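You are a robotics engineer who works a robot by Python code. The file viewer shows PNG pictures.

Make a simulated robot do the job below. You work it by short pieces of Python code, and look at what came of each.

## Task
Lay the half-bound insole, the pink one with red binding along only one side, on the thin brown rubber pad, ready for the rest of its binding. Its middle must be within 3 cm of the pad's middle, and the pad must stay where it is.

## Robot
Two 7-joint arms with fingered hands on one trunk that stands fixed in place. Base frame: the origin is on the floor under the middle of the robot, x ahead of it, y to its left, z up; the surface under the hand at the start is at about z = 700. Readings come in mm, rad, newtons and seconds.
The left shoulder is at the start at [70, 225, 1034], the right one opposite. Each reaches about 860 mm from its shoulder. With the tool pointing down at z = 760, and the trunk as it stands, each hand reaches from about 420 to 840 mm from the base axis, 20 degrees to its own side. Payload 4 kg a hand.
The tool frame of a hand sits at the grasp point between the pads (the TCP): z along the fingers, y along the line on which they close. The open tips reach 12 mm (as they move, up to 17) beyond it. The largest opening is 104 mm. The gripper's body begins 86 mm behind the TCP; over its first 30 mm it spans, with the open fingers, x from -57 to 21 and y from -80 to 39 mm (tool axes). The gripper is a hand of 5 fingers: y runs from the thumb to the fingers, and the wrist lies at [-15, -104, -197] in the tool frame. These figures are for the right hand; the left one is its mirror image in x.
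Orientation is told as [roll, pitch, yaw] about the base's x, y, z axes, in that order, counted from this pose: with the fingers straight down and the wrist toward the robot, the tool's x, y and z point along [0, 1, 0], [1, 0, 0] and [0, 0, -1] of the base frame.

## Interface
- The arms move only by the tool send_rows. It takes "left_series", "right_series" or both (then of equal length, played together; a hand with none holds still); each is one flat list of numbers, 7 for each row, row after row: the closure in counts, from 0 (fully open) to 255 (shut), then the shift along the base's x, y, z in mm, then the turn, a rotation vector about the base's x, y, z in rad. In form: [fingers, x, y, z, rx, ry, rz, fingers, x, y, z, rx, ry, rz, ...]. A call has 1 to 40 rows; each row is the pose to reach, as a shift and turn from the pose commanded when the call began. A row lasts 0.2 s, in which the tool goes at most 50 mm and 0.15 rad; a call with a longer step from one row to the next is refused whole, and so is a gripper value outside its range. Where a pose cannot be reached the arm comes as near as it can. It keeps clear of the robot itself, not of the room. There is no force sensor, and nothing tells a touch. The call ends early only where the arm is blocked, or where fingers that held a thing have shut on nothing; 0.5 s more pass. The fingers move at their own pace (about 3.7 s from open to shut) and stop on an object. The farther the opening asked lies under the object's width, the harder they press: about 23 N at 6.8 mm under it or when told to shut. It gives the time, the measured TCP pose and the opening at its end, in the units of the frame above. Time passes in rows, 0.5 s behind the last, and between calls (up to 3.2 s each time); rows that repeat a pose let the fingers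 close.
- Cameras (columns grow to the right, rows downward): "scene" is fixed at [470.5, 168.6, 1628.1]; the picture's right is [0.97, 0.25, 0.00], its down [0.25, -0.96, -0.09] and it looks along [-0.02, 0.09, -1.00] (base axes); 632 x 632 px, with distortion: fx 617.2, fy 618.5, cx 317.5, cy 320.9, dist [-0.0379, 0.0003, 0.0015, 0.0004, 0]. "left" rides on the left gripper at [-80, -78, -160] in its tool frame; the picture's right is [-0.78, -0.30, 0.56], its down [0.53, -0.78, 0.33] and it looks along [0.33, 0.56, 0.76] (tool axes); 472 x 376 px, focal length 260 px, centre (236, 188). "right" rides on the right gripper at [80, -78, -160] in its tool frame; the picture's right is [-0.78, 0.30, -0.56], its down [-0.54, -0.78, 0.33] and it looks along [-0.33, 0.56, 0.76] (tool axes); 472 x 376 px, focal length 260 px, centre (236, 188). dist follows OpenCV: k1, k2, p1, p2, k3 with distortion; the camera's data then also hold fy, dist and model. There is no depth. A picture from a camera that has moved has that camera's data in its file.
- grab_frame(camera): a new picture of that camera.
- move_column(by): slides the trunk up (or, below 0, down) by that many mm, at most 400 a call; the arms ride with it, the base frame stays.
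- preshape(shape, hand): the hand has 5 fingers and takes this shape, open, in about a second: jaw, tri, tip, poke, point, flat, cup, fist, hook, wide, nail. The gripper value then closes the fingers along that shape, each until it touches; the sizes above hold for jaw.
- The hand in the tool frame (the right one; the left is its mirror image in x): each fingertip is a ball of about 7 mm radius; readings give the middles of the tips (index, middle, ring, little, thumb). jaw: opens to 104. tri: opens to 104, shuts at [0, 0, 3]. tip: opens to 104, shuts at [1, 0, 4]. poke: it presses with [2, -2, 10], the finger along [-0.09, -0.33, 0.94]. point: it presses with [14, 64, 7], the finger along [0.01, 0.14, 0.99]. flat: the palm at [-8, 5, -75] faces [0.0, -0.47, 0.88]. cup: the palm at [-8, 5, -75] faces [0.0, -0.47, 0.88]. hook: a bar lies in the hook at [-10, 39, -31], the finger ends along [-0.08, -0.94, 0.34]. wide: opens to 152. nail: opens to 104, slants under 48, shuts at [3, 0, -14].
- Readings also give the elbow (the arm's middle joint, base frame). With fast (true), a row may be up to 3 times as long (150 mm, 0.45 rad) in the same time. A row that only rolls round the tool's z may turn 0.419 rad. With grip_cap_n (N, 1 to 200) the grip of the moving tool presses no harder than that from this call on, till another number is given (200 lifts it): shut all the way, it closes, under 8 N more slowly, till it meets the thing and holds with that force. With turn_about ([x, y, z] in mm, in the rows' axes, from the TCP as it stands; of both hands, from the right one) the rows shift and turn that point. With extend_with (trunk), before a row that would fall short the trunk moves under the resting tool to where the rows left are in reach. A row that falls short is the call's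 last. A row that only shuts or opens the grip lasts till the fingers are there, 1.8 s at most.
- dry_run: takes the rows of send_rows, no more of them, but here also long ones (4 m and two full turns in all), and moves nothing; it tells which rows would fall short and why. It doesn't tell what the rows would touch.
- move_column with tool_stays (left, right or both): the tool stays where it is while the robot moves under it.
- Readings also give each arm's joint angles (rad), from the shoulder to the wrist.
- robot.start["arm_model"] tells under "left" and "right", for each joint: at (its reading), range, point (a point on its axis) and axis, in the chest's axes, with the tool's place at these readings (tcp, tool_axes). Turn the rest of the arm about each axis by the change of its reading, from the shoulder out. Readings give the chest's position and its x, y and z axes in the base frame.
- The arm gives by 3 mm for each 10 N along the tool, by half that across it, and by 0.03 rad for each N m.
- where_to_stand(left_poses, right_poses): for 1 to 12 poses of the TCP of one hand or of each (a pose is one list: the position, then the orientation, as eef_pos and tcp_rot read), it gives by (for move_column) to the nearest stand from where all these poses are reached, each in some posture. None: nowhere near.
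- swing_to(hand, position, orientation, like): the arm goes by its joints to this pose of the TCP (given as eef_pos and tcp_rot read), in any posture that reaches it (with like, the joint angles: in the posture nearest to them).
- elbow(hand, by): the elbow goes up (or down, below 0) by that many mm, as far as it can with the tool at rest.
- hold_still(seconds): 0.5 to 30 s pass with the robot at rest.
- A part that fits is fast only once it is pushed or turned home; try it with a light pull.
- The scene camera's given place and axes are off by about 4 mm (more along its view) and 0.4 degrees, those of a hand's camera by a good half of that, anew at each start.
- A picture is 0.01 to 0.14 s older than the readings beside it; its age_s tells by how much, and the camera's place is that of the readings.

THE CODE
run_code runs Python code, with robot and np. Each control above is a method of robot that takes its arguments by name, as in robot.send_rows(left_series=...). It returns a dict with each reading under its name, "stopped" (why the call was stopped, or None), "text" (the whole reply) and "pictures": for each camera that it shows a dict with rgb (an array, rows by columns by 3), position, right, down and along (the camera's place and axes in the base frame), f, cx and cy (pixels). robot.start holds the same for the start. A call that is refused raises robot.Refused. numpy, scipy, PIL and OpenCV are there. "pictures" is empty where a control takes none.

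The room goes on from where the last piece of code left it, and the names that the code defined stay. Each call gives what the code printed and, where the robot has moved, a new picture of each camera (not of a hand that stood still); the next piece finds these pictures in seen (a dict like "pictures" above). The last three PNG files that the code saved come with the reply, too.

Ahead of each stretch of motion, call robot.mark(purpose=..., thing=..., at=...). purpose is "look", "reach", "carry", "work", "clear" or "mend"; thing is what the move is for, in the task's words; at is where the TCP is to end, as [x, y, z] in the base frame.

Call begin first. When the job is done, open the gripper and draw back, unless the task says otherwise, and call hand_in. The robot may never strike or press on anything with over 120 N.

Request:
begin()

```text
The code runs in /workdir/runs/start0.
time: 0.0
left_eef_pos: [323.9, 396.6, 900.7]
left_tcp_rot: [0.001, 0.0, -0.001]
left_opening: 103.6
left_shape: jaw
left_fingertips: [[-6.2, 58.3, 3.4], [11.0, 59.0, 3.8], [27.9, 60.4, 0.6], [43.1, 57.3, -19.4], [0.4, -58.9, 1.7]]
left_joint angles: [-0.218, 0.958, 0.951, 2.478, 1.321, -1.864, 0.382]
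left_elbow: [43.0, 505.2, 860.4]
right_eef_pos: [602.2, 12.6, 964.0]
right_tcp_rot: [-0.001, 0.0, 0.001]
right_opening: 103.8
right_shape: jaw
right_fingertips: [[7.5, 58.2, 3.5], [-11.1, 59.0, 4.0], [-28.7, 58.6, 0.4], [-42.6, 57.1, -18.9], [-0.2, -59.1, 1.3]]
right_joint angles: [1.899, 0.255, -1.623, 1.491, -1.869, 1.419, -1.874]
right_elbow: [375.3, -287.1, 1136.9]
trunk travel left (down, up): [-529.0, 411.0]
chest position: [-0.4, 0.8, 1034.0]
chest axes: [[1.0, 0.0004, -0.0001], [-0.0004, 1.0, -0.0002], [0.0001, 0.0002, 1.0]]
at 0 s; pictures: scene, right, left
```

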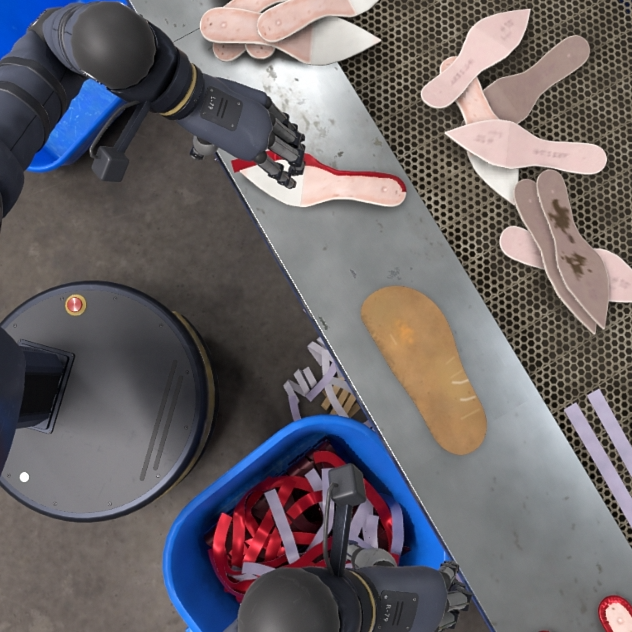

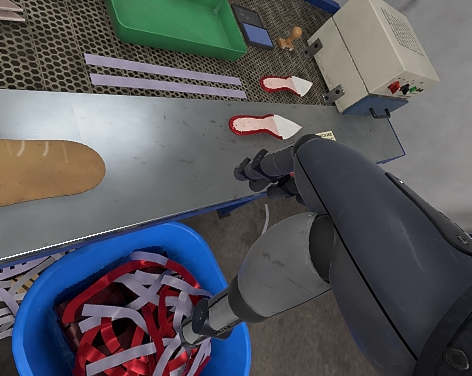

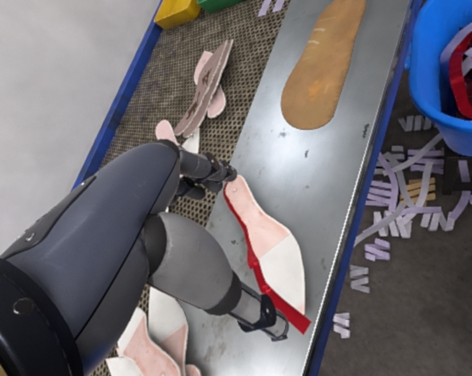

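```python
from PIL import Image
import cv2
print(robot.start.keys())
P=robot.start['pictures']
for k,v in P.items():
    print(k,{a:b for a,b in v.items() if a!='rgb'})
s=P['scene']['rgb']
Image.fromarray(s[110:270,200:440]).resize((1200,800),Image.LANCZOS).save('a.png')
Image.fromarray(P['left']['rgb'][150:376,180:360]).resize((900,1130),Image.LANCZOS).save('b.png')
Image.fromarray(s).resize((1264,1264),Image.LANCZOS).save('c.png')
print(robot.start['arm_model'])
```

```text
dict_keys(['stopped', 'text', 'time', 'left_eef_pos', 'left_tcp_rot', 'left_opening', 'left_shape', 'left_fingertips', 'left_joint angles', 'left_elbow', 'right_eef_pos', 'right_tcp_rot', 'right_opening', 'right_shape', 'right_fingertips', 'right_joint angles', 'right_elbow', 'trunk travel left (down, up)', 'chest position', 'chest axes', 'pictures', 'arm_model'])
scene {'position': array([ 470.5,  168.6, 1628.1]), 'right': array([0.9675, 0.253 , 0.    ]), 'down': array([ 0.2519, -0.9633, -0.0926]), 'along': array([-0.0234,  0.0896, -0.9957]), 'f': 617.2, 'cx': 317.5, 'cy': 320.9, 'fy': 618.5, 'dist': array([-0.0379,  0.0003,  0.0015,  0.0004,  0.    ]), 'model': 'radial', 'age_s': 0.046}
right {'position': array([ 523.6,   94. , 1123.6]), 'right': array([ 0.2963, -0.7761,  0.5567]), 'down': array([-0.7771, -0.5348, -0.332 ]), 'along': array([ 0.5554, -0.3342, -0.7615]), 'f': 260.5, 'cx': 236.0, 'cy': 188.0, 'age_s': 0.027}
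left {'position': array([ 245.6,  315. , 1060.5]), 'right': array([-0.2955, -0.7764, -0.5567]), 'down': array([-0.7775,  0.534 , -0.3321]), 'along': array([ 0.5551,  0.3347, -0.7614]), 'f': 260.5, 'cx': 236.0, 'cy': 188.0, 'age_s': 0.05}
{'left': {'at': [-0.21782, 0.95853, 0.95068, 2.47854, 1.32087, -1.86366, 0.38258], 'range': [[-1.15192, 2.96706], [-0.40143, 2.56563], [-2.56563, 2.56563], [0.03491, 2.51327], [-2.86234, 2.86234], [-2.00713, 2.00713], [-3.00197, 3.00197]], 'point': [[69.9, 154.8, 0.1], [69.9, 224.8, 0.1], [57.6, 305.8, -55.4], [43.1, 504.3, -174.5], [105.9, 486.3, -97.3], [218.8, 411.0, 64.0], [251.9, 411.0, 20.1]], 'axis': [[0.0, -1.0, -0.0002], [0.9764, 0.0, -0.2159], [0.1241, -0.8184, 0.5611], [0.6919, -0.3339, -0.6401], [-0.5356, 0.3571, -0.7652], [-0.298, -0.9278, -0.2245], [-0.6019, 0.0001, 0.7986]], 'slides': [False, False, False, False, False, False, False], 'tcp': [323.3, 395.9, -133.2], 'tool_axes': [[-0.0002, 1.0, -0.0003], [1.0, 0.0002, 0.0001], [0.0001, -0.0003, -1.0]]}, 'right': {'at': [1.89927, 0.25447, -1.62316, 1.49069, -1.86907, 1.41843, -1.87431], 'range': [[-1.15192, 2.96706], [-0.40143, 2.56563], [-2.56563, 2.56563], [0.03491, 2.51327], [-2.86234, 2.86234], [-2.00713, 2.00713], [-3.00197, 3.00197]], 'point': [[69.9, -155.2, 0.0], [69.9, -225.2, 0.0], [160.5, -250.1, 31.0], [377.2, -288.9, 103.8], [427.5, -201.9, 115.6], [496.5, -3.1, 127.5], [529.6, -3.1, 83.6]], 'axis': [[0.0, -1.0, -0.0002], [0.3228, 0.0002, -0.9465], [0.916, -0.2518, 0.3124], [-0.3099, 0.0504, 0.9494], [0.3273, 0.9432, 0.0567], [-0.7621, 0.299, -0.5743], [0.6018, 0.0002, -0.7986]], 'slides': [False, False, False, False, False, False, False], 'tcp': [601.0, 11.9, -69.7], 'tool_axes': [[-0.0001, 1.0, 0.0002], [1.0, 0.0001, 0.0], [0.0, 0.0002, -1.0]]}}
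at 0 s; pictures: a.png, b.png, c.png
```

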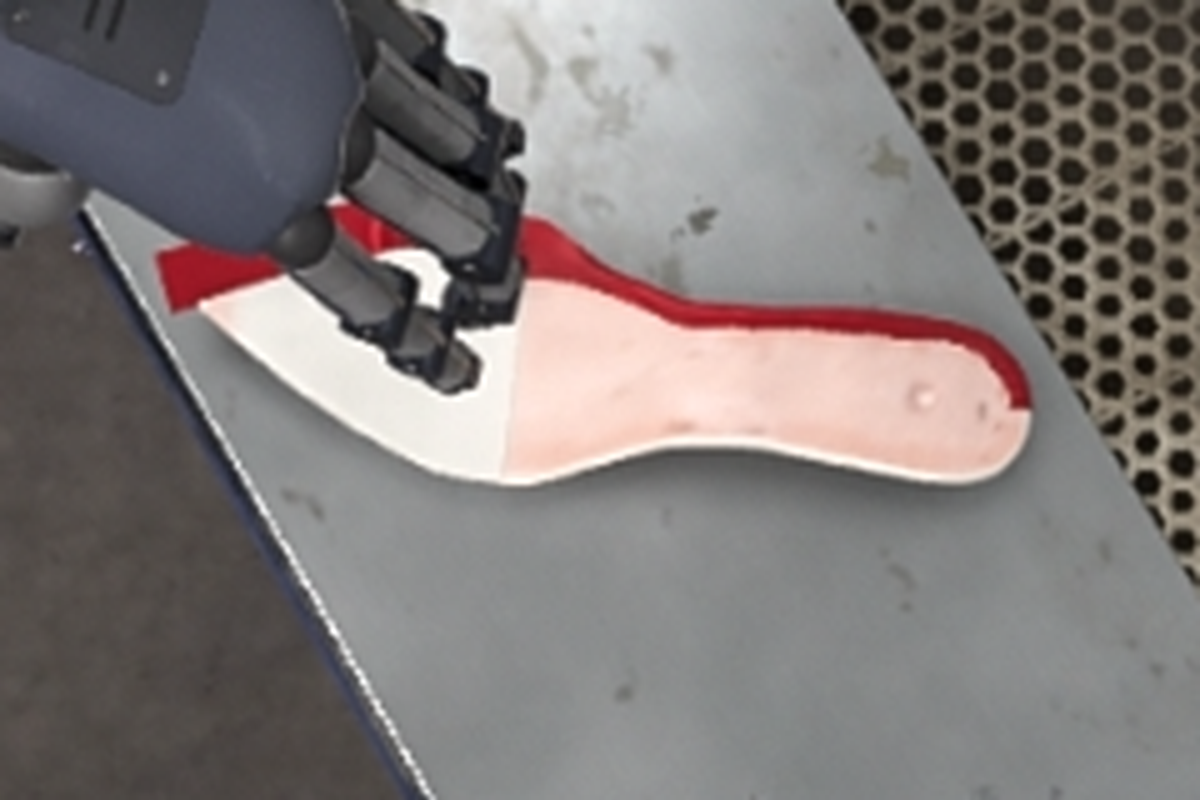

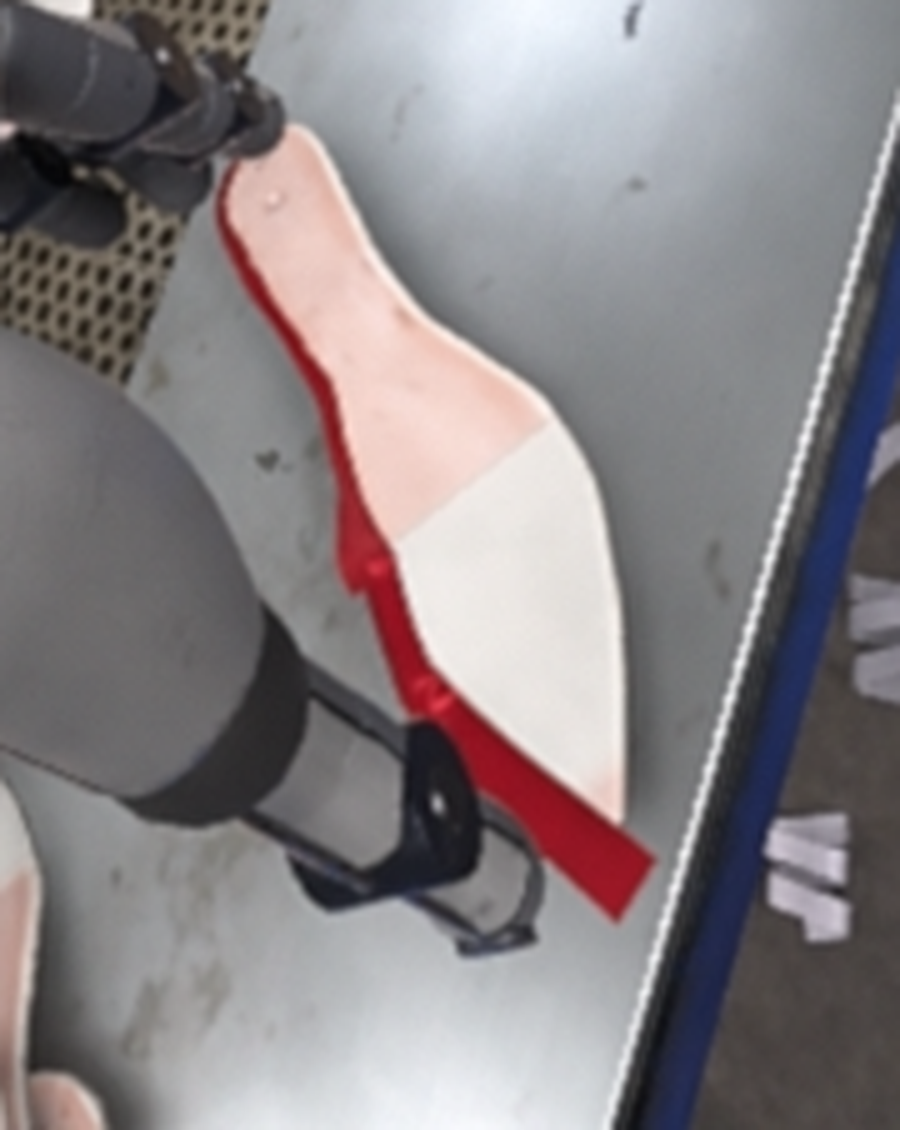

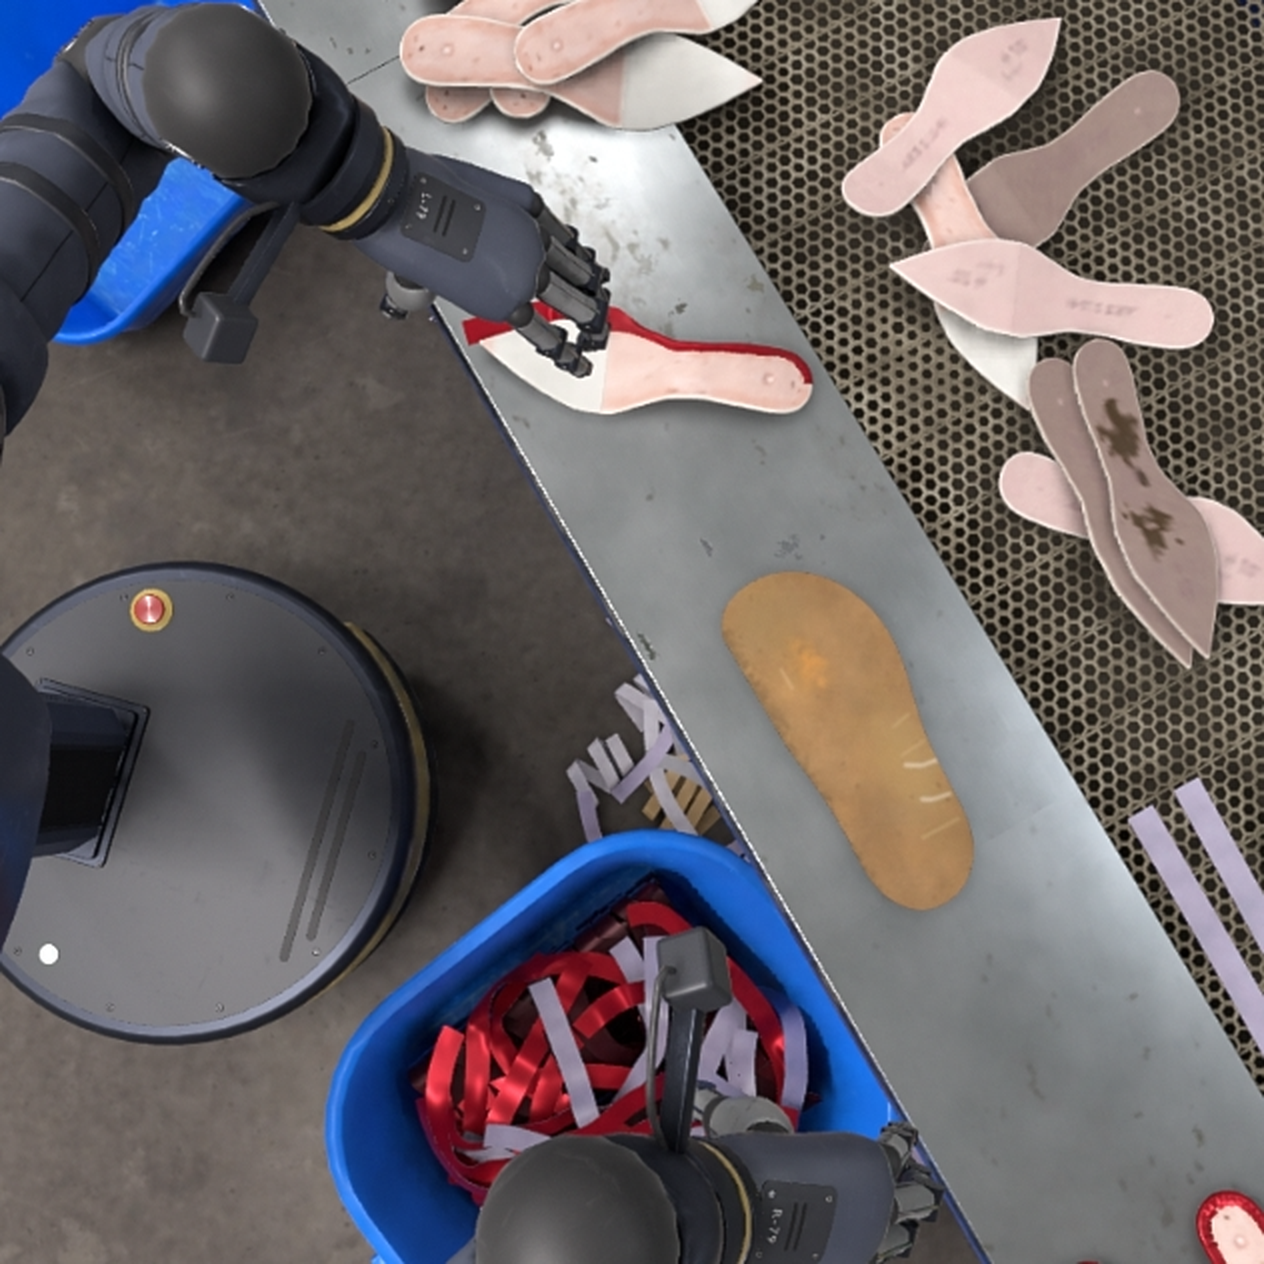

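```python
def ray(c,u,v):
    if 'dist' in c:
        K=np.array([[c['f'],0,c['cx']],[0,c['fy'],c['cy']],[0,0,1]])
        x,y=cv2.undistortPoints(np.array([[[u,v]]],float),K,np.array(c['dist']))[0,0]
    else: x,y=(u-c['cx'])/c['f'],(v-c['cy'])/c['f']
    d=x*c['right']+y*c['down']+c['along']
    return np.array(c['position'],float),d/np.linalg.norm(d)
def onz(c,u,v,z):
    o,d=ray(c,u,v); return o+d*(z-o[2])/d[2]
def proj(c,p):
    p=np.array(p,float)-c['position']
    x,y,z=p@c['right'],p@c['down'],p@c['along']
    x,y=x/z,y/z
    if 'dist' in c:
        k1,k2,p1,p2,k3=c['dist'];r=x*x+y*y
        g=1+k1*r+k2*r*r+k3*r**3
        x,y=x*g+2*p1*x*y+p2*(r+2*x*x),y*g+p1*(r+2*y*y)+2*p2*x*y
    return np.array([c['f']*x+c['cx'],c.get('fy',c['f'])*y+c['cy']])
def tri(*rs):
    A=np.zeros((3,3));b=np.zeros(3)
    for o,d in rs:
        M=np.eye(3)-np.outer(d,d);A+=M;b+=M@o
    p=np.linalg.solve(A,b)
    return p.round(1),[round(float(np.linalg.norm(np.cross(p-o,d))),1) for o,d in rs]
S,L,Rr=P['scene'],P['left'],P['right']
sa=lambda x,y:(200+(x+.5)/5-.5,110+(y+.5)/5-.5)
lb=lambda x,y:(180+(x+.5)/5-.5,150+(y+.5)/5-.5)
for n,a,b in [('rivet',(922,397),(274,200)),('toe',(200,303),(620,826)),('seam free',(503,478),(553,424)),('tape c1',(172,314),(657,860)),('tape c2',(157,254),(619,922)),('spot',(703,219),(267,460)),('spot2',(625,692),(632,18)),('spot3',(667,517),(636,184)),('spot4',(887,158),(157,375)),('spot5',(305,502),(715,568))]:
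    print(n,tri(ray(S,*sa(*a)),ray(L,*lb(*b))))
Image.fromarray(s[270:470,340:510]).resize((850,1000),Image.LANCZOS).save('a.png')
Image.fromarray(L['rgb']).resize((1416,1128),Image.LANCZOS).save('b.png')
Image.fromarray(Rr['rgb']).resize((1416,1128),Image.LANCZOS).save('c.png')
```

```text
rivet (array([495.9, 470.5, 715.9]), [0.1, 0.1])
toe (array([277.2, 441. , 721.1]), [0.9, 0.9])
seam free (array([378.7, 415.6, 709.6]), [0.0, 0.0])
tape c1 (array([268.1, 438.1, 713.5]), [0.7, 0.7])
tape c2 (array([258.9, 454.5, 713. ]), [1.5, 1.5])
spot (array([417.2, 511. , 705.7]), [0.5, 0.5])
spot2 (array([433.2, 338.9, 783.1]), [6.6, 6.6])
spot3 (array([425.6, 383.2, 736.2]), [25.9, 25.9])
spot4 (array([467.8, 543.3, 706.8]), [1.2, 1.2])
spot5 (array([322.9, 391.9, 714. ]), [0.2, 0.2])
at 0 s; pictures: a.png, b.png, c.png
```

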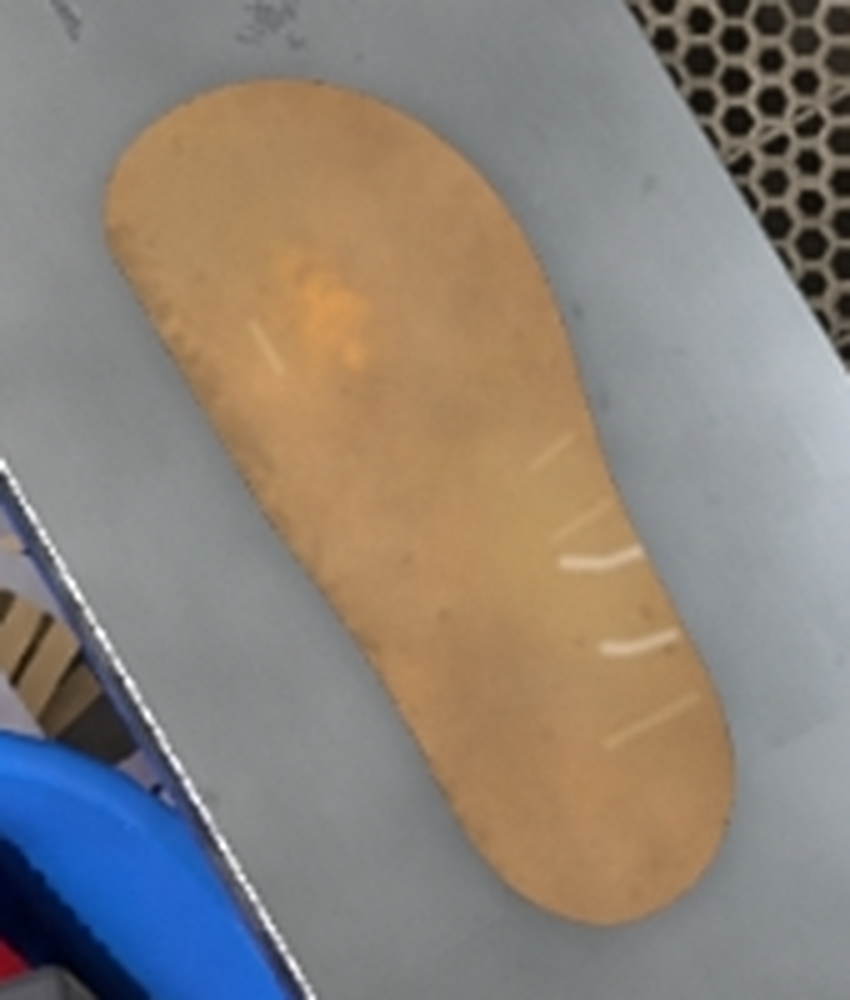

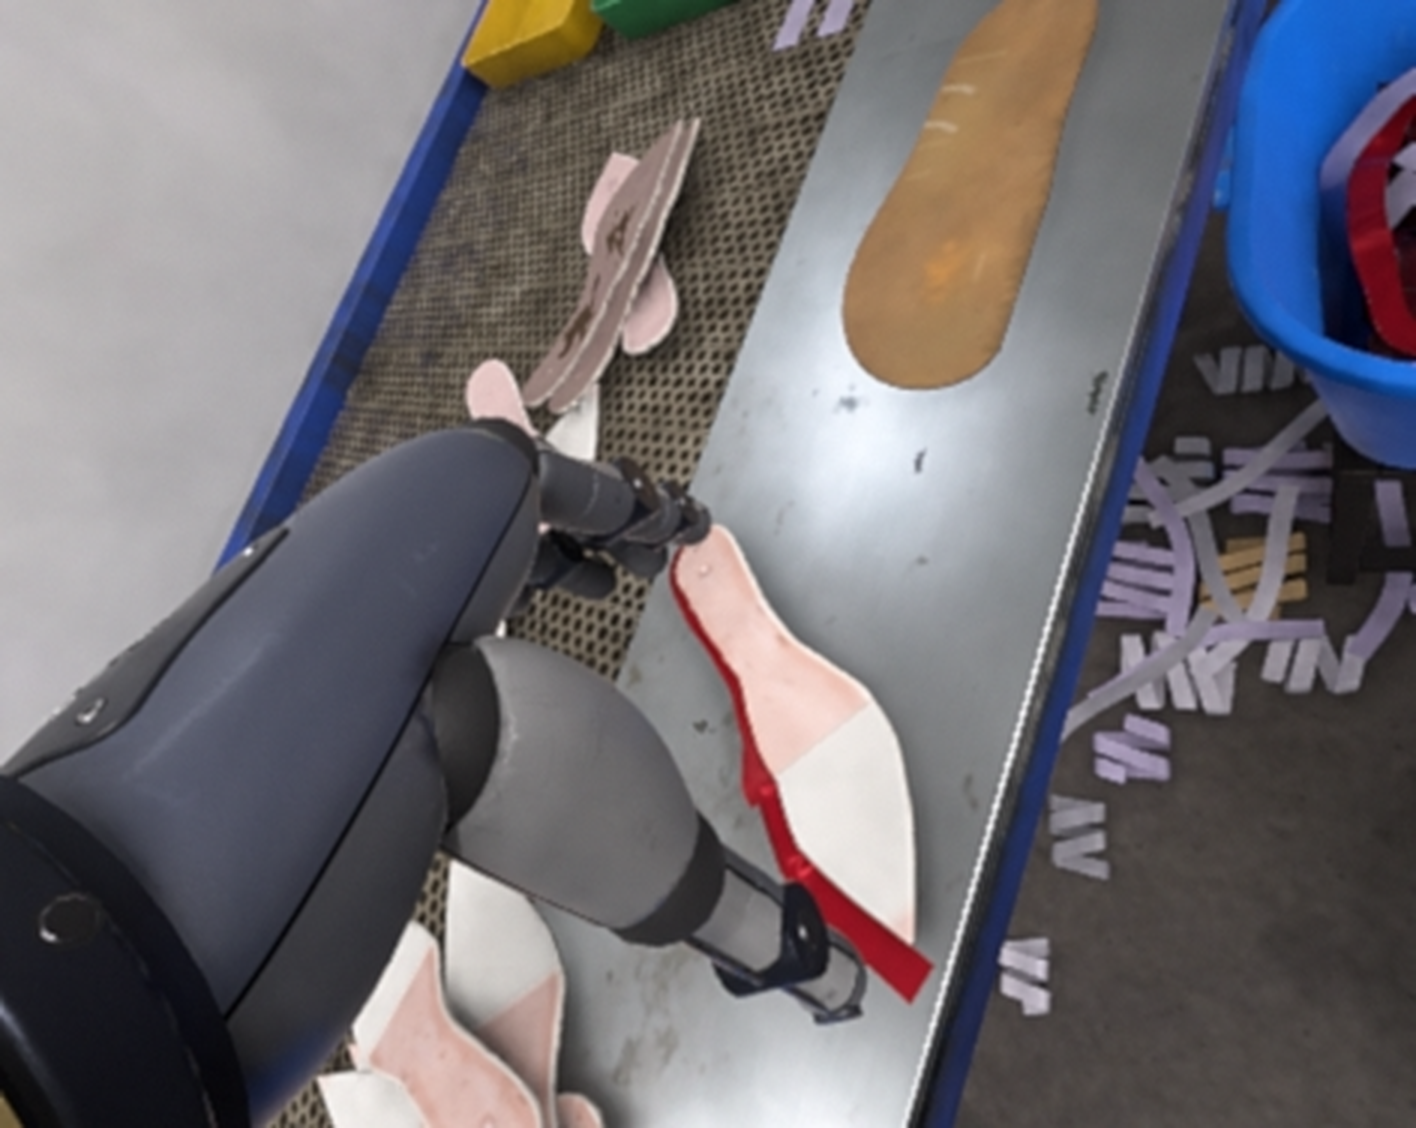

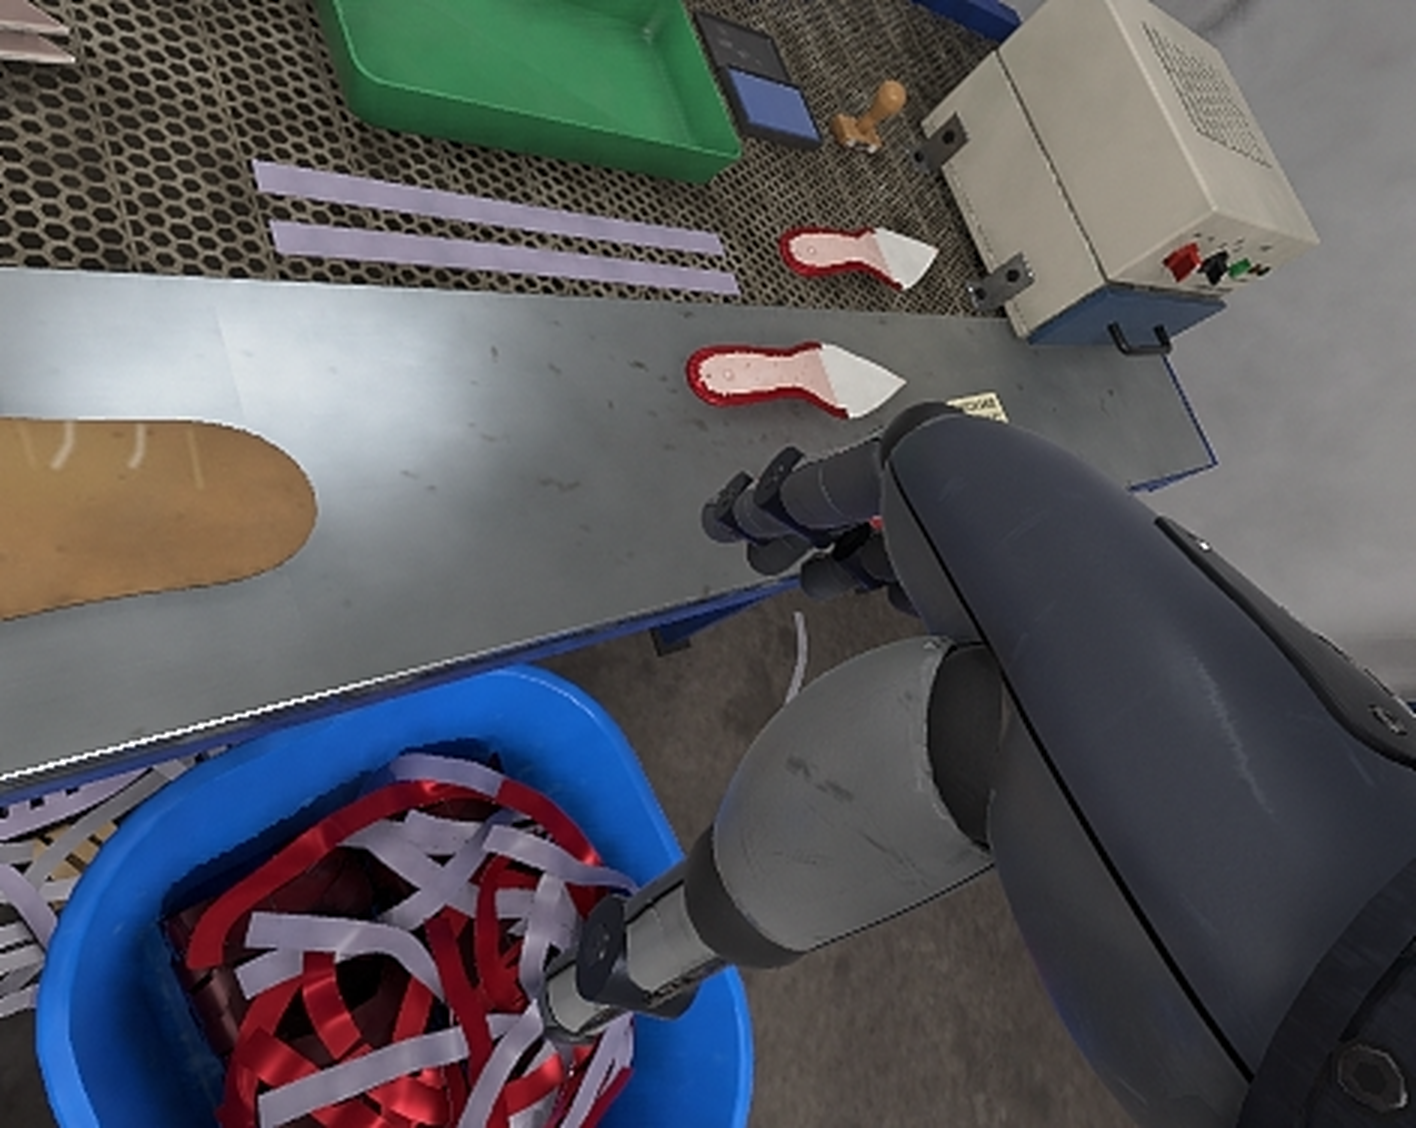

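```python
l3=lambda x,y:((x+.5)/3-.5,(y+.5)/3-.5)
s2=lambda x,y:((x+.5)/2-.5,(y+.5)/2-.5)
sp=lambda x,y:(340+(x+.5)/5-.5,270+(y+.5)/5-.5)
print('spot',tri(ray(S,*s2(706,546)),ray(L,*l3(920,461))))
print('spot',tri(ray(S,*s2(789,546)),ray(L,*l3(849,403))))
print('spot',tri(ray(S,*s2(646,645)),ray(L,*l3(1098,392))))
print('spot',tri(ray(S,*sa(625,692)),ray(L,*lb(636,184))))
print('mark1',tri(ray(S,*sp(560,563)),ray(L,*l3(956,129)),ray(Rr,*l3(55,466))))
print('mark2',tri(ray(S,*sp(602,649)),ray(L,*l3(973,91)),ray(Rr,*l3(133,465))))
print('mark1 LR',tri(ray(L,*l3(956,129)),ray(Rr,*l3(55,466))))
print('mark2 LR',tri(ray(L,*l3(973,91)),ray(Rr,*l3(133,465))))
def ortho(c,z,x0,x1,y0,y1,k=3):
    xs=np.arange(x0,x1,1/k);ys=np.arange(y1,y0,-1/k)
    X,Y=np.meshgrid(xs,ys)
    uv=proj(c,np.stack([X,Y,np.full_like(X,z)],-1))
    return cv2.remap(c['rgb'],uv[0].astype('f4'),uv[1].astype('f4'),cv2.INTER_CUBIC)
a=ortho(S,704,240,560,370,530,4);b=ortho(L,704,240,560,370,530,4)
Image.fromarray(np.vstack([a,b])).save('a.png')
# pad
sf=s.astype(int)
m=((sf[...,0]-sf[...,2])>35).astype('u1'); 
n,lab,st,ce=cv2.connectedComponentsWithStats(m)
pm=(lab==lab[370,425])
vv,uu=np.nonzero(pm)
pp=np.array([onz(S,u,v,704) for u,v in zip(uu,vv)])
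pc=pp.mean(0);w,V=np.linalg.eigh(np.cov(pp[:,:2].T))
q=(pp[:,:2]-pc[:2])@V
print('pad',pc,V,q.min(0),q.max(0),np.degrees(np.arctan2(V[1,1],V[0,1])))
padV=V;padc=pc;padmask=pm
```

```text
spot (array([482.1, 336.4, 705.8]), [0.7, 0.7])
spot (array([542.8, 352.4, 705.3]), [0.7, 0.7])
spot (array([457.3, 252.2, 707.8]), [0.8, 0.8])
spot (array([431.3, 361.5, 707.8]), [0.2, 0.2])
mark1 (array([662. , 219. , 714.8]), [5.9, 3.1, 6.8])
mark2 (array([680.5, 198.1, 713.3]), [6.2, 3.0, 7.0])
mark1 LR (array([660.4, 222. , 715.8]), [4.3, 4.3])
mark2 LR (array([678.8, 201.3, 714.5]), [4.3, 4.3])
pad [622.56979169 230.10344474 704.        ] [[-0.72591567 -0.68778372]
 [-0.68778372  0.72591567]] [ -59.56527913 -143.78831064] [ 51.95009602 133.20944272] 133.45492578739206
at 0 s; pictures: a.png
```

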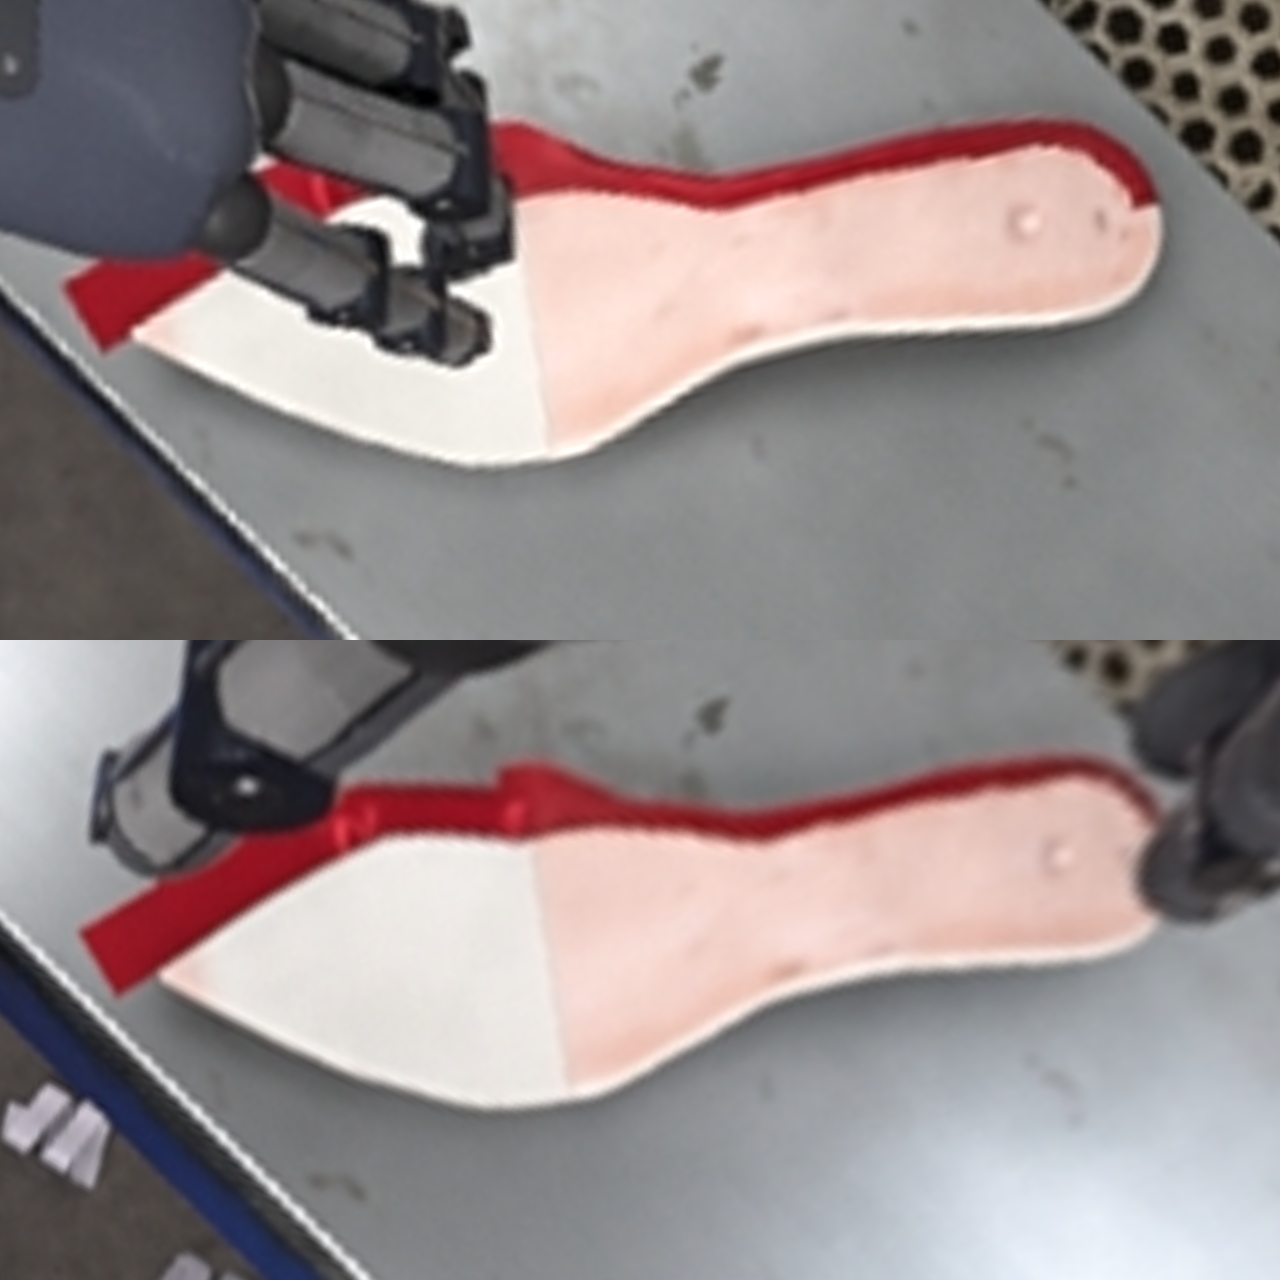

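```python
oa=lambda c,x,y:ray(c,*proj(c,[240+x/4,530-y/4,704]))
for a,b in [((750,332),(785,332)),((835,315),(880,313)),((738,238),(782,233)),((720,210),(760,203)),((1102,220),(1126,216))]:
    print(tri(oa(S,*a),oa(L,*b)))
p0=np.array(robot.start['left_eef_pos'])
def row(g,p,yaw): return [g,*(np.array(p)-p0),0,0,np.radians(yaw)]
rows=row(80,[446,462,790],101)+row(80,[446,462,718],101)+row(80,[446,462,770],101)+row(80,[653,198,770],47)+row(80,[653,198,722],47)
r=robot.dry_run(left_series=[float(x) for x in rows]);print(r['text'])
print(robot.where_to_stand(left_poses=[[446,462,718,0,0,np.radians(101)],[653,198,722,0,0,np.radians(47)]])['text'])
```

```text
(array([428.3, 442. , 718.9]), [0.5, 0.5])
(array([449.3, 445.3, 721.9]), [0.4, 0.4])
(array([425.5, 464. , 722.7]), [0.4, 0.4])
(array([421. , 471.5, 721.3]), [0.2, 0.2])
(array([515.1, 472.3, 712.2]), [0.0, 0.0])
left hand would fall short: row 4, 5 (row 4: joint 1, 2 at its end (1 is at the shoulder); short by 125.0 mm and 0.349 rad; another posture of the arm reaches the last pose; with extend_with the robot looks for a place from which the rows are in reach)
left fingertips at the last pose, as now bent (base frame): [[696.0, 236.0, 719.0], [685.0, 248.0, 718.0], [673.0, 260.0, 722.0], [660.0, 269.0, 741.0], [612.0, 154.0, 720.0]]
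by: -100.0
at 0 s; pictures: scene
```

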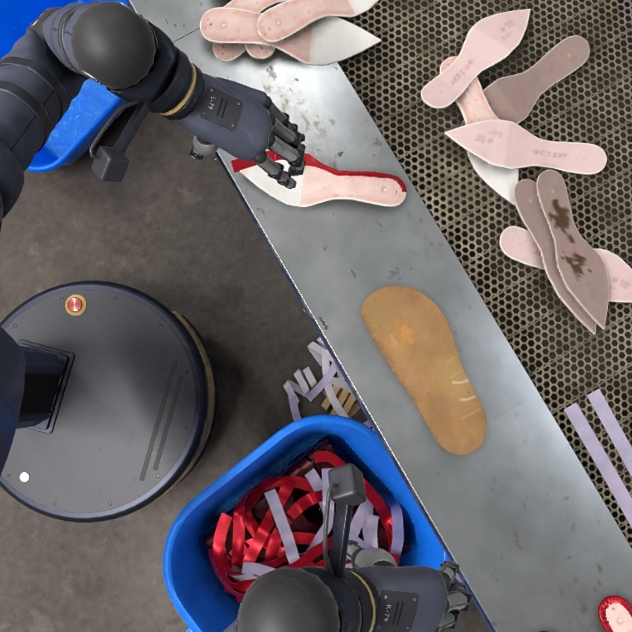

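```python
from scipy.spatial.transform import Rotation as Rot
from scipy.optimize import least_squares
AM=robot.start['arm_model']['left']
chest=np.array(robot.start['chest position'])
q0=np.array(AM['at']);rng=np.array(AM['range'])
def fk(q,AM=AM):
    R=np.eye(3);t=np.zeros(3);pts=[]
    for i in range(7):
        a=np.array(AM['axis'][i]);a/=np.linalg.norm(a);p=np.array(AM['point'][i])
        pts.append(R@p+t+chest)
        Ri=Rot.from_rotvec(a*(q[i]-AM['at'][i])).as_matrix()
        t=t+R@(p-Ri@p);R=R@Ri
    return R@np.array(AM['tcp'])+t+chest,R@np.array(AM['tool_axes']).T,np.array(pts)
R0=np.array([[0,1,0],[1,0,0],[0,0,-1.]]).T
def Rz(y):return Rot.from_euler('z',y,degrees=True).as_matrix()@R0
def ik(p,R,qi,w=0.5):
    def f(q):
        a,b,_=fk(q);return np.r_[a-p,300*Rot.from_matrix(b@R.T).as_rotvec(),w*(q-qi)]
    r=least_squares(f,np.clip(qi,rng[:,0]+1e-3,rng[:,1]-1e-3),bounds=(rng[:,0],rng[:,1]))
    return r.x,np.linalg.norm(r.fun[:6])
np.set_printoptions(precision=2,suppress=True,linewidth=160)
rs=np.random.RandomState(0)
for name,p,y in [('start',p0,0),('grasp',[446,462,718],101),('grasp-',[446,462,718],-79),('place',[653,198,722],47)]:
    print(name);sol=[]
    for k in range(60):
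        q,e=ik(np.array(p,float),Rz(y),rs.uniform(rng[:,0],rng[:,1]))
        if e<1: sol.append(q)
    sol.sort(key=lambda q:(np.sign(q[5]),q[0]))
    last=None
    for q in sol:
        if last is None or np.abs(q-last).max()>0.25:
            print(q,'elbow',fk(q)[2][3].round(),'wrist',fk(q)[2][5].round());last=q
```

```text
start
[-0.91  1.12  1.39  2.48  1.43 -1.47  0.46] elbow [-28. 531. 954.] wrist [ 219.  412. 1098.]
[-0.6   1.07  1.17  2.48  1.39 -1.63  0.44] elbow [ -3. 525. 913.] wrist [ 219.  412. 1098.]
[-0.08  0.9   0.88  2.48  1.28 -1.96  0.35] elbow [ 66. 493. 840.] wrist [ 219.  412. 1098.]
[ 0.42  2.57 -0.77  2.48  1.94 -0.25  0.28] elbow [ -28.  417. 1285.] wrist [ 219.  412. 1098.]
[ 0.96  2.21 -0.91  2.48  1.6  -0.79  0.5 ] elbow [ -74.  500. 1150.] wrist [ 219.  412. 1098.]
[ 1.67 -0.28  1.35  2.48 -1.26 -2.01 -2.07] elbow [ 390.  154. 1070.] wrist [ 219.  412. 1098.]
[ 2.85  2.15 -2.15  2.48  1.34 -1.81  0.4 ] elbow [ 32. 511. 871.] wrist [ 219.  412. 1098.]
[ 2.97  0.05  2.22  2.48 -1.66 -0.6  -2.22] elbow [ 138.  259. 1356.] wrist [ 219.  412. 1098.]
[-0.32  1.    1.    2.48 -1.8   1.79 -2.74] elbow [ 28. 513. 875.] wrist [ 219.  412. 1098.]
[-0.05  0.88  0.87  2.48 -1.87  1.99 -2.8 ] elbow [ 72. 491. 836.] wrist [ 219.  412. 1098.]
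[ 0.42  2.57 -0.77  2.48 -1.2   0.25 -2.86] elbow [ -28.  417. 1285.] wrist [ 219.  412. 1098.]
[ 0.73  2.33 -0.82  2.48 -1.47  0.59 -2.66] elbow [ -65.  474. 1205.] wrist [ 219.  412. 1098.]
[ 1.01  2.19 -0.94  2.48 -1.55  0.83 -2.64] elbow [ -74.  505. 1138.] wrist [ 219.  412. 1098.]
[ 1.53  2.05 -1.26  2.48 -1.63  1.14 -2.65] elbow [ -64.  528. 1046.] wrist [ 219.  412. 1098.]
[ 1.67 -0.28  1.35  2.48  1.88  2.01  1.07] elbow [ 390.  154. 1069.] wrist [ 219.  412. 1098.]
[ 2.47 -0.22  1.92  2.48  1.65  1.2   0.92] elbow [ 278.  171. 1285.] wrist [ 219.  412. 1098.]
[2.97 0.05 2.22 2.48 1.48 0.6  0.92] elbow [ 138.  259. 1356.] wrist [ 219.  412. 1098.]
grasp
[-1.15  2.12  0.62  1.84  1.25 -1.49  2.59] elbow [ 242.  501. 1093.] wrist [451. 357. 915.]
[-0.93  2.52  0.1   1.84  1.55 -1.04  2.67] elbow [ 297.  417. 1178.] wrist [451. 357. 915.]
[ 0.39  0.12  0.32  1.84 -0.74 -2.01  1.02] elbow [211. 270. 739.] wrist [451. 357. 915.]
[ 0.49 -0.12  0.53  1.84 -0.99 -1.8   0.84] elbow [240. 197. 753.] wrist [451. 357. 915.]
[ 0.65 -0.32  0.78  1.84 -1.2  -1.56  0.71] elbow [274. 134. 791.] wrist [451. 357. 915.]
[ 0.73  1.12 -0.88  1.84  0.74 -2.01  2.25] elbow [184. 515. 924.] wrist [451. 357. 915.]
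[ 0.75 -0.4   0.91  1.84 -1.28 -1.44  0.67] elbow [289. 111. 815.] wrist [451. 357. 915.]
[ 0.81  1.14 -0.99  1.84  0.78 -1.97  2.29] elbow [187. 519. 937.] wrist [451. 357. 915.]
[ 1.01  1.18 -1.26  1.84  0.88 -1.9   2.36] elbow [194. 524. 964.] wrist [451. 357. 915.]
[ 1.46  1.19 -1.81  1.84  1.03 -1.76  2.46] elbow [ 209.  525. 1014.] wrist [451. 357. 915.]
[ 2.02  1.   -2.57  1.84  1.27 -1.46  2.6 ] elbow [ 245.  498. 1100.] wrist [451. 357. 915.]
[-1.15  2.12  0.62  1.84 -1.89  1.49 -0.55] elbow [ 242.  501. 1093.] wrist [451. 357. 915.]
[-0.93  2.57  0.05  1.84 -1.56  0.99 -0.47] elbow [ 304.  404. 1184.] wrist [451. 357. 915.]
[ 0.39  0.12  0.32  1.84  2.41  2.01 -2.12] elbow [211. 270. 739.] wrist [451. 357. 915.]
[ 0.73  1.12 -0.88  1.84 -2.41  2.01 -0.89] elbow [184. 515. 924.] wrist [451. 357. 915.]
[ 0.75 -0.4   0.91  1.84  1.86  1.44 -2.47] elbow [289. 111. 815.] wrist [451. 357. 915.]
[ 1.21  1.2  -1.5   1.84 -2.19  1.84 -0.73] elbow [200. 525. 987.] wrist [451. 357. 915.]
[ 1.79 -0.4   2.23  1.84  0.89  0.44 -2.24] elbow [ 375.  111. 1089.] wrist [451. 357. 915.]
[ 1.9  -0.31  2.38  1.84  0.54  0.34 -1.96] elbow [ 376.  137. 1122.] wrist [451. 357. 915.]
[ 2.02  1.   -2.57  1.84 -1.87  1.46 -0.54] elbow [ 245.  498. 1100.] wrist [451. 357. 915.]
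[ 2.02 -0.16  2.57  1.84 -0.21  0.31 -1.33] elbow [ 372.  183. 1160.] wrist [451. 357. 915.]
grasp-
[-1.15  1.84  0.63  1.38  2.54 -1.08 -1.77] elbow [ 167.  540. 1060.] wrist [441. 567. 915.]
[-1.05  2.55 -0.45  1.38 -2.4  -1.14 -2.62] elbow [ 312.  416. 1154.] wrist [441. 567. 915.]
[-0.94  2.3  -0.18  1.38 -2.86 -1.   -2.34] elbow [ 256.  474. 1147.] wrist [441. 567. 915.]
[ 0.3   0.95  0.06  1.38  1.55 -1.75 -1.43] elbow [145. 494. 857.] wrist [441. 567. 915.]
[ 0.36  0.71  0.32  1.38  1.24 -2.01 -1.48] elbow [175. 445. 811.] wrist [441. 567. 915.]
[ 0.5   1.29 -0.58  1.38  1.99 -1.39 -1.5 ] elbow [134. 539. 952.] wrist [441. 567. 915.]
[ 0.67  1.34 -0.83  1.38  2.08 -1.32 -1.54] elbow [136. 543. 972.] wrist [441. 567. 915.]
[ 0.92  1.37 -1.16  1.38  2.16 -1.27 -1.57] elbow [140. 546. 991.] wrist [441. 567. 915.]
[ 1.2   1.39 -1.5   1.38  2.24 -1.22 -1.61] elbow [ 145.  546. 1007.] wrist [441. 567. 915.]
[ 1.4   0.06  1.74  1.38 -1.24 -2.01 -2.83] elbow [392. 266. 974.] wrist [441. 567. 915.]
[ 1.48  1.38 -1.84  1.38  2.32 -1.18 -1.65] elbow [ 150.  546. 1022.] wrist [441. 567. 915.]
[-1.05  2.57 -0.46  1.38  0.77  1.15  0.51] elbow [ 315.  413. 1153.] wrist [441. 567. 915.]
[-0.97  1.97  0.27  1.38 -0.35  1.01  1.22] elbow [ 190.  527. 1094.] wrist [441. 567. 915.]
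[-0.92  2.12  0.04  1.38 -0.07  0.98  1.03] elbow [ 218.  507. 1123.] wrist [441. 567. 915.]
[ 0.29  0.98  0.02  1.38 -1.55  1.72  1.71] elbow [142. 501. 865.] wrist [441. 567. 915.]
[ 0.69  1.34 -0.86  1.38 -1.06  1.32  1.6 ] elbow [137. 544. 974.] wrist [441. 567. 915.]
[ 0.92  1.37 -1.16  1.38 -0.98  1.27  1.57] elbow [140. 546. 991.] wrist [441. 567. 915.]
[ 1.26  1.39 -1.57  1.38 -0.89  1.21  1.53] elbow [ 146.  546. 1010.] wrist [441. 567. 915.]
[1.4  0.06 1.74 1.38 1.9  2.01 0.31] elbow [392. 266. 974.] wrist [441. 567. 915.]
[ 1.47  1.38 -1.83  1.38 -0.83  1.18  1.5 ] elbow [ 150.  546. 1021.] wrist [441. 567. 915.]
[1.57 0.11 1.95 1.38 1.67 1.82 0.27] elbow [ 395.  281. 1026.] wrist [441. 567. 915.]
[ 1.7   1.36 -2.12  1.38 -0.75  1.14  1.46] elbow [ 155.  545. 1035.] wrist [441. 567. 915.]
[1.75 0.21 2.17 1.38 1.43 1.61 0.27] elbow [ 386.  309. 1079.] wrist [441. 567. 915.]
[1.91 0.34 2.4  1.38 1.17 1.4  0.33] elbow [ 363.  349. 1122.] wrist [441. 567. 915.]
[ 2.02  1.29 -2.57  1.38 -0.57  1.07  1.36] elbow [ 170.  539. 1064.] wrist [441. 567. 915.]
[2.02 0.48 2.57 1.38 0.94 1.24 0.42] elbow [ 336.  386. 1145.] wrist [441. 567. 915.]
place
[ 0.68 -0.21 -0.03  1.36 -0.65 -1.6   0.77] elbow [287. 157. 795.] wrist [571. 132. 919.]
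[ 0.7  -0.4   0.23  1.36 -0.89 -1.46  0.62] elbow [281. 101. 812.] wrist [571. 132. 919.]
[ 0.71 -0.02 -0.28  1.36 -0.39 -1.71  0.95] elbow [298. 215. 796.] wrist [571. 132. 919.]
[ 0.78  0.15 -0.52  1.36 -0.14 -1.76  1.14] elbow [311. 265. 812.] wrist [571. 132. 919.]
[ 0.91  0.32 -0.83  1.36  0.17 -1.75  1.37] elbow [329. 315. 850.] wrist [571. 132. 919.]
[ 1.09  0.43 -1.16  1.36  0.46 -1.69  1.57] elbow [347. 346. 900.] wrist [571. 132. 919.]
[ 1.32  0.48 -1.53  1.36  0.73 -1.56  1.76] elbow [363. 359. 960.] wrist [571. 132. 919.]
[ 1.49  0.46 -1.8   1.36  0.91 -1.44  1.87] elbow [ 372.  355. 1005.] wrist [571. 132. 919.]
[ 1.89  0.19 -2.57  1.36  1.45 -0.98  2.07] elbow [ 384.  276. 1121.] wrist [571. 132. 919.]
[ 0.68 -0.28  0.07  1.36  2.39  1.55 -2.43] elbow [284. 135. 800.] wrist [571. 132. 919.]
[ 0.73  0.06 -0.38  1.36  2.86  1.73 -2.11] elbow [304. 239. 801.] wrist [571. 132. 919.]
[ 0.97  0.36 -0.94  1.36 -2.86  1.73 -1.7 ] elbow [336. 328. 867.] wrist [571. 132. 919.]
[ 1.55  0.45 -1.9   1.36 -2.17  1.4  -1.24] elbow [ 375.  351. 1020.] wrist [571. 132. 919.]
[ 1.76  0.33 -2.27  1.36 -1.92  1.18 -1.13] elbow [ 383.  320. 1081.] wrist [571. 132. 919.]
[ 1.88  0.21 -2.53  1.36 -1.72  1.01 -1.08] elbow [ 385.  282. 1117.] wrist [571. 132. 919.]
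at 0 s; pictures: none, as the robot has not moved
```

```python
print(r.keys())
qh,e=ik(np.array([446,462,790.]),Rz(101),np.array([1.46,1.19,-1.81,1.84,1.03,-1.76,2.46]));print(qh,e)
for t in np.linspace(0,1,11):
    a,b,pts=fk(q0+(qh-q0)*t);print(a.round(),Rot.from_matrix(b@R0.T).as_euler('xyz',degrees=True).round(),pts[3].round())
tail=row(80,[446,462,790],101)+row(80,[446,462,718],101)+row(80,[446,462,760],101)+row(80,[653,198,760],47)+row(80,[653,198,722],47)
for mid in [([400,440,830],30),([430,450,810],30),([440,460,800],10),([450,400,830],40),([480,420,820],40),([500,460,820],50)]:
    r=robot.dry_run(left_series=[float(x) for x in row(40,*mid)+tail]);print(mid,r['text'].split('\n')[0])
```

```text
dict_keys(['stopped', 'text', 'left hand would fall short', 'left fingertips at the last pose, as now bent (base frame)', 'pictures'])
[ 1.59  1.23 -1.74  1.9   1.1  -1.91  2.39] 0.00023483645824687937
[323. 397. 901.] [-0. -0.  0.] [ 43. 505. 860.]
[351. 366. 892.] [-7.  4.  4.] [ 79. 508. 862.]
[374. 339. 883.] [-12.   9.   8.] [112. 510. 871.]
[394. 317. 873.] [-13.  15.  14.] [141. 512. 885.]
[410. 303. 862.] [-12.  20.  22.] [165. 514. 903.]
[425. 300. 848.] [-8. 23. 33.] [184. 516. 924.]
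[437. 308. 832.] [-3. 23. 45.] [197. 518. 946.]
[446. 330. 817.] [ 1. 20. 59.] [205. 520. 970.]
[452. 363. 804.] [ 4. 14. 73.] [207. 523. 993.]
[453. 408. 795.] [ 3.  7. 87.] [ 205.  527. 1014.]
[446. 462. 790.] [ -0.  -0. 101.] [ 198.  530. 1033.]
([400, 440, 830], 30) every row is in reach
([430, 450, 810], 30) every row is in reach
([440, 460, 800], 10) every row is in reach
([450, 400, 830], 40) left hand would fall short: row 5, 6 (row 5: joint 1, 2 at its end (1 is at the shoulder); short by 136.0 mm and 0.367 rad; another posture of the arm reaches the last pose; with extend_with the robot looks for a place from which the rows are in reach)
([480, 420, 820], 40) left hand would fall short: row 5, 6 (row 5: joint 1, 2 at its end (1 is at the shoulder); short by 136.0 mm and 0.367 rad; another posture of the arm reaches the last pose; with extend_with the robot looks for a place from which the rows are in reach)
([500, 460, 820], 50) left hand would fall short: row 5, 6 (row 5: joint 1, 2 at its end (1 is at the shoulder); short by 135.0 mm and 0.367 rad; another posture of the arm reaches the last pose; with extend_with the robot looks for a place from which the rows are in reach)
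at 0 s; pictures: scene
```

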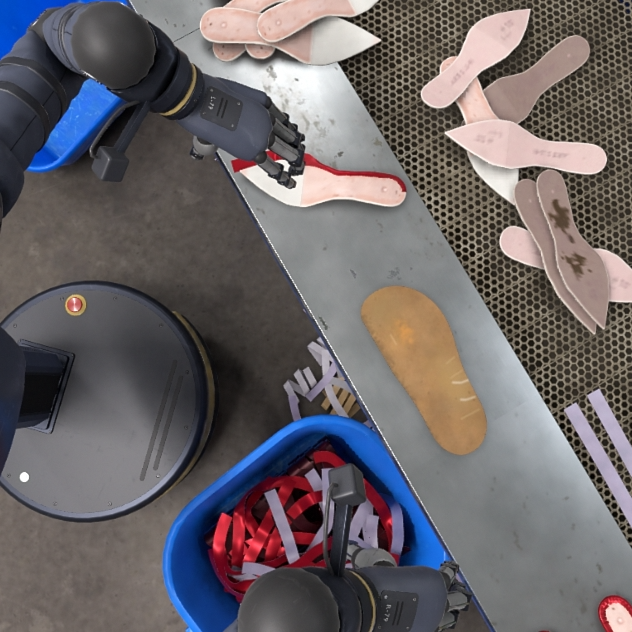

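```python
ss=lambda t:(lambda u:u*u*(3-2*u))(np.clip(t,0,1))
H=np.array([446,462,780.])
def approach(n,kp,d):
    rows=[]
    for i in range(1,n+1):
        t=i/n
        rows+=row(75*ss(t),p0+(H-p0)*ss(t/kp),101*ss((t-d)/(1-d)))
    return [float(x) for x in rows]
tail=[float(x) for x in row(80,[446,462,718],101)+row(80,[446,462,760],101)+row(80,[653,198,760],47)+row(80,[653,198,722],47)]
for n,kp,d in [(19,.5,0),(19,.6,0),(19,.7,0),(19,.8,0),(20,.6,.1),(20,.7,.1),(20,.8,.1)]:
    r=robot.dry_run(left_series=approach(n,kp,d)+tail);print(n,kp,d,r['text'].split('\n')[0])
```

```text
19 0.5 0 every row is in reach
19 0.6 0 every row is in reach
19 0.7 0 every row is in reach
19 0.8 0 every row is in reach
20 0.6 0.1 every row is in reach
20 0.7 0.1 every row is in reach
20 0.8 0.1 every row is in reach
at 0 s; pictures: scene
```

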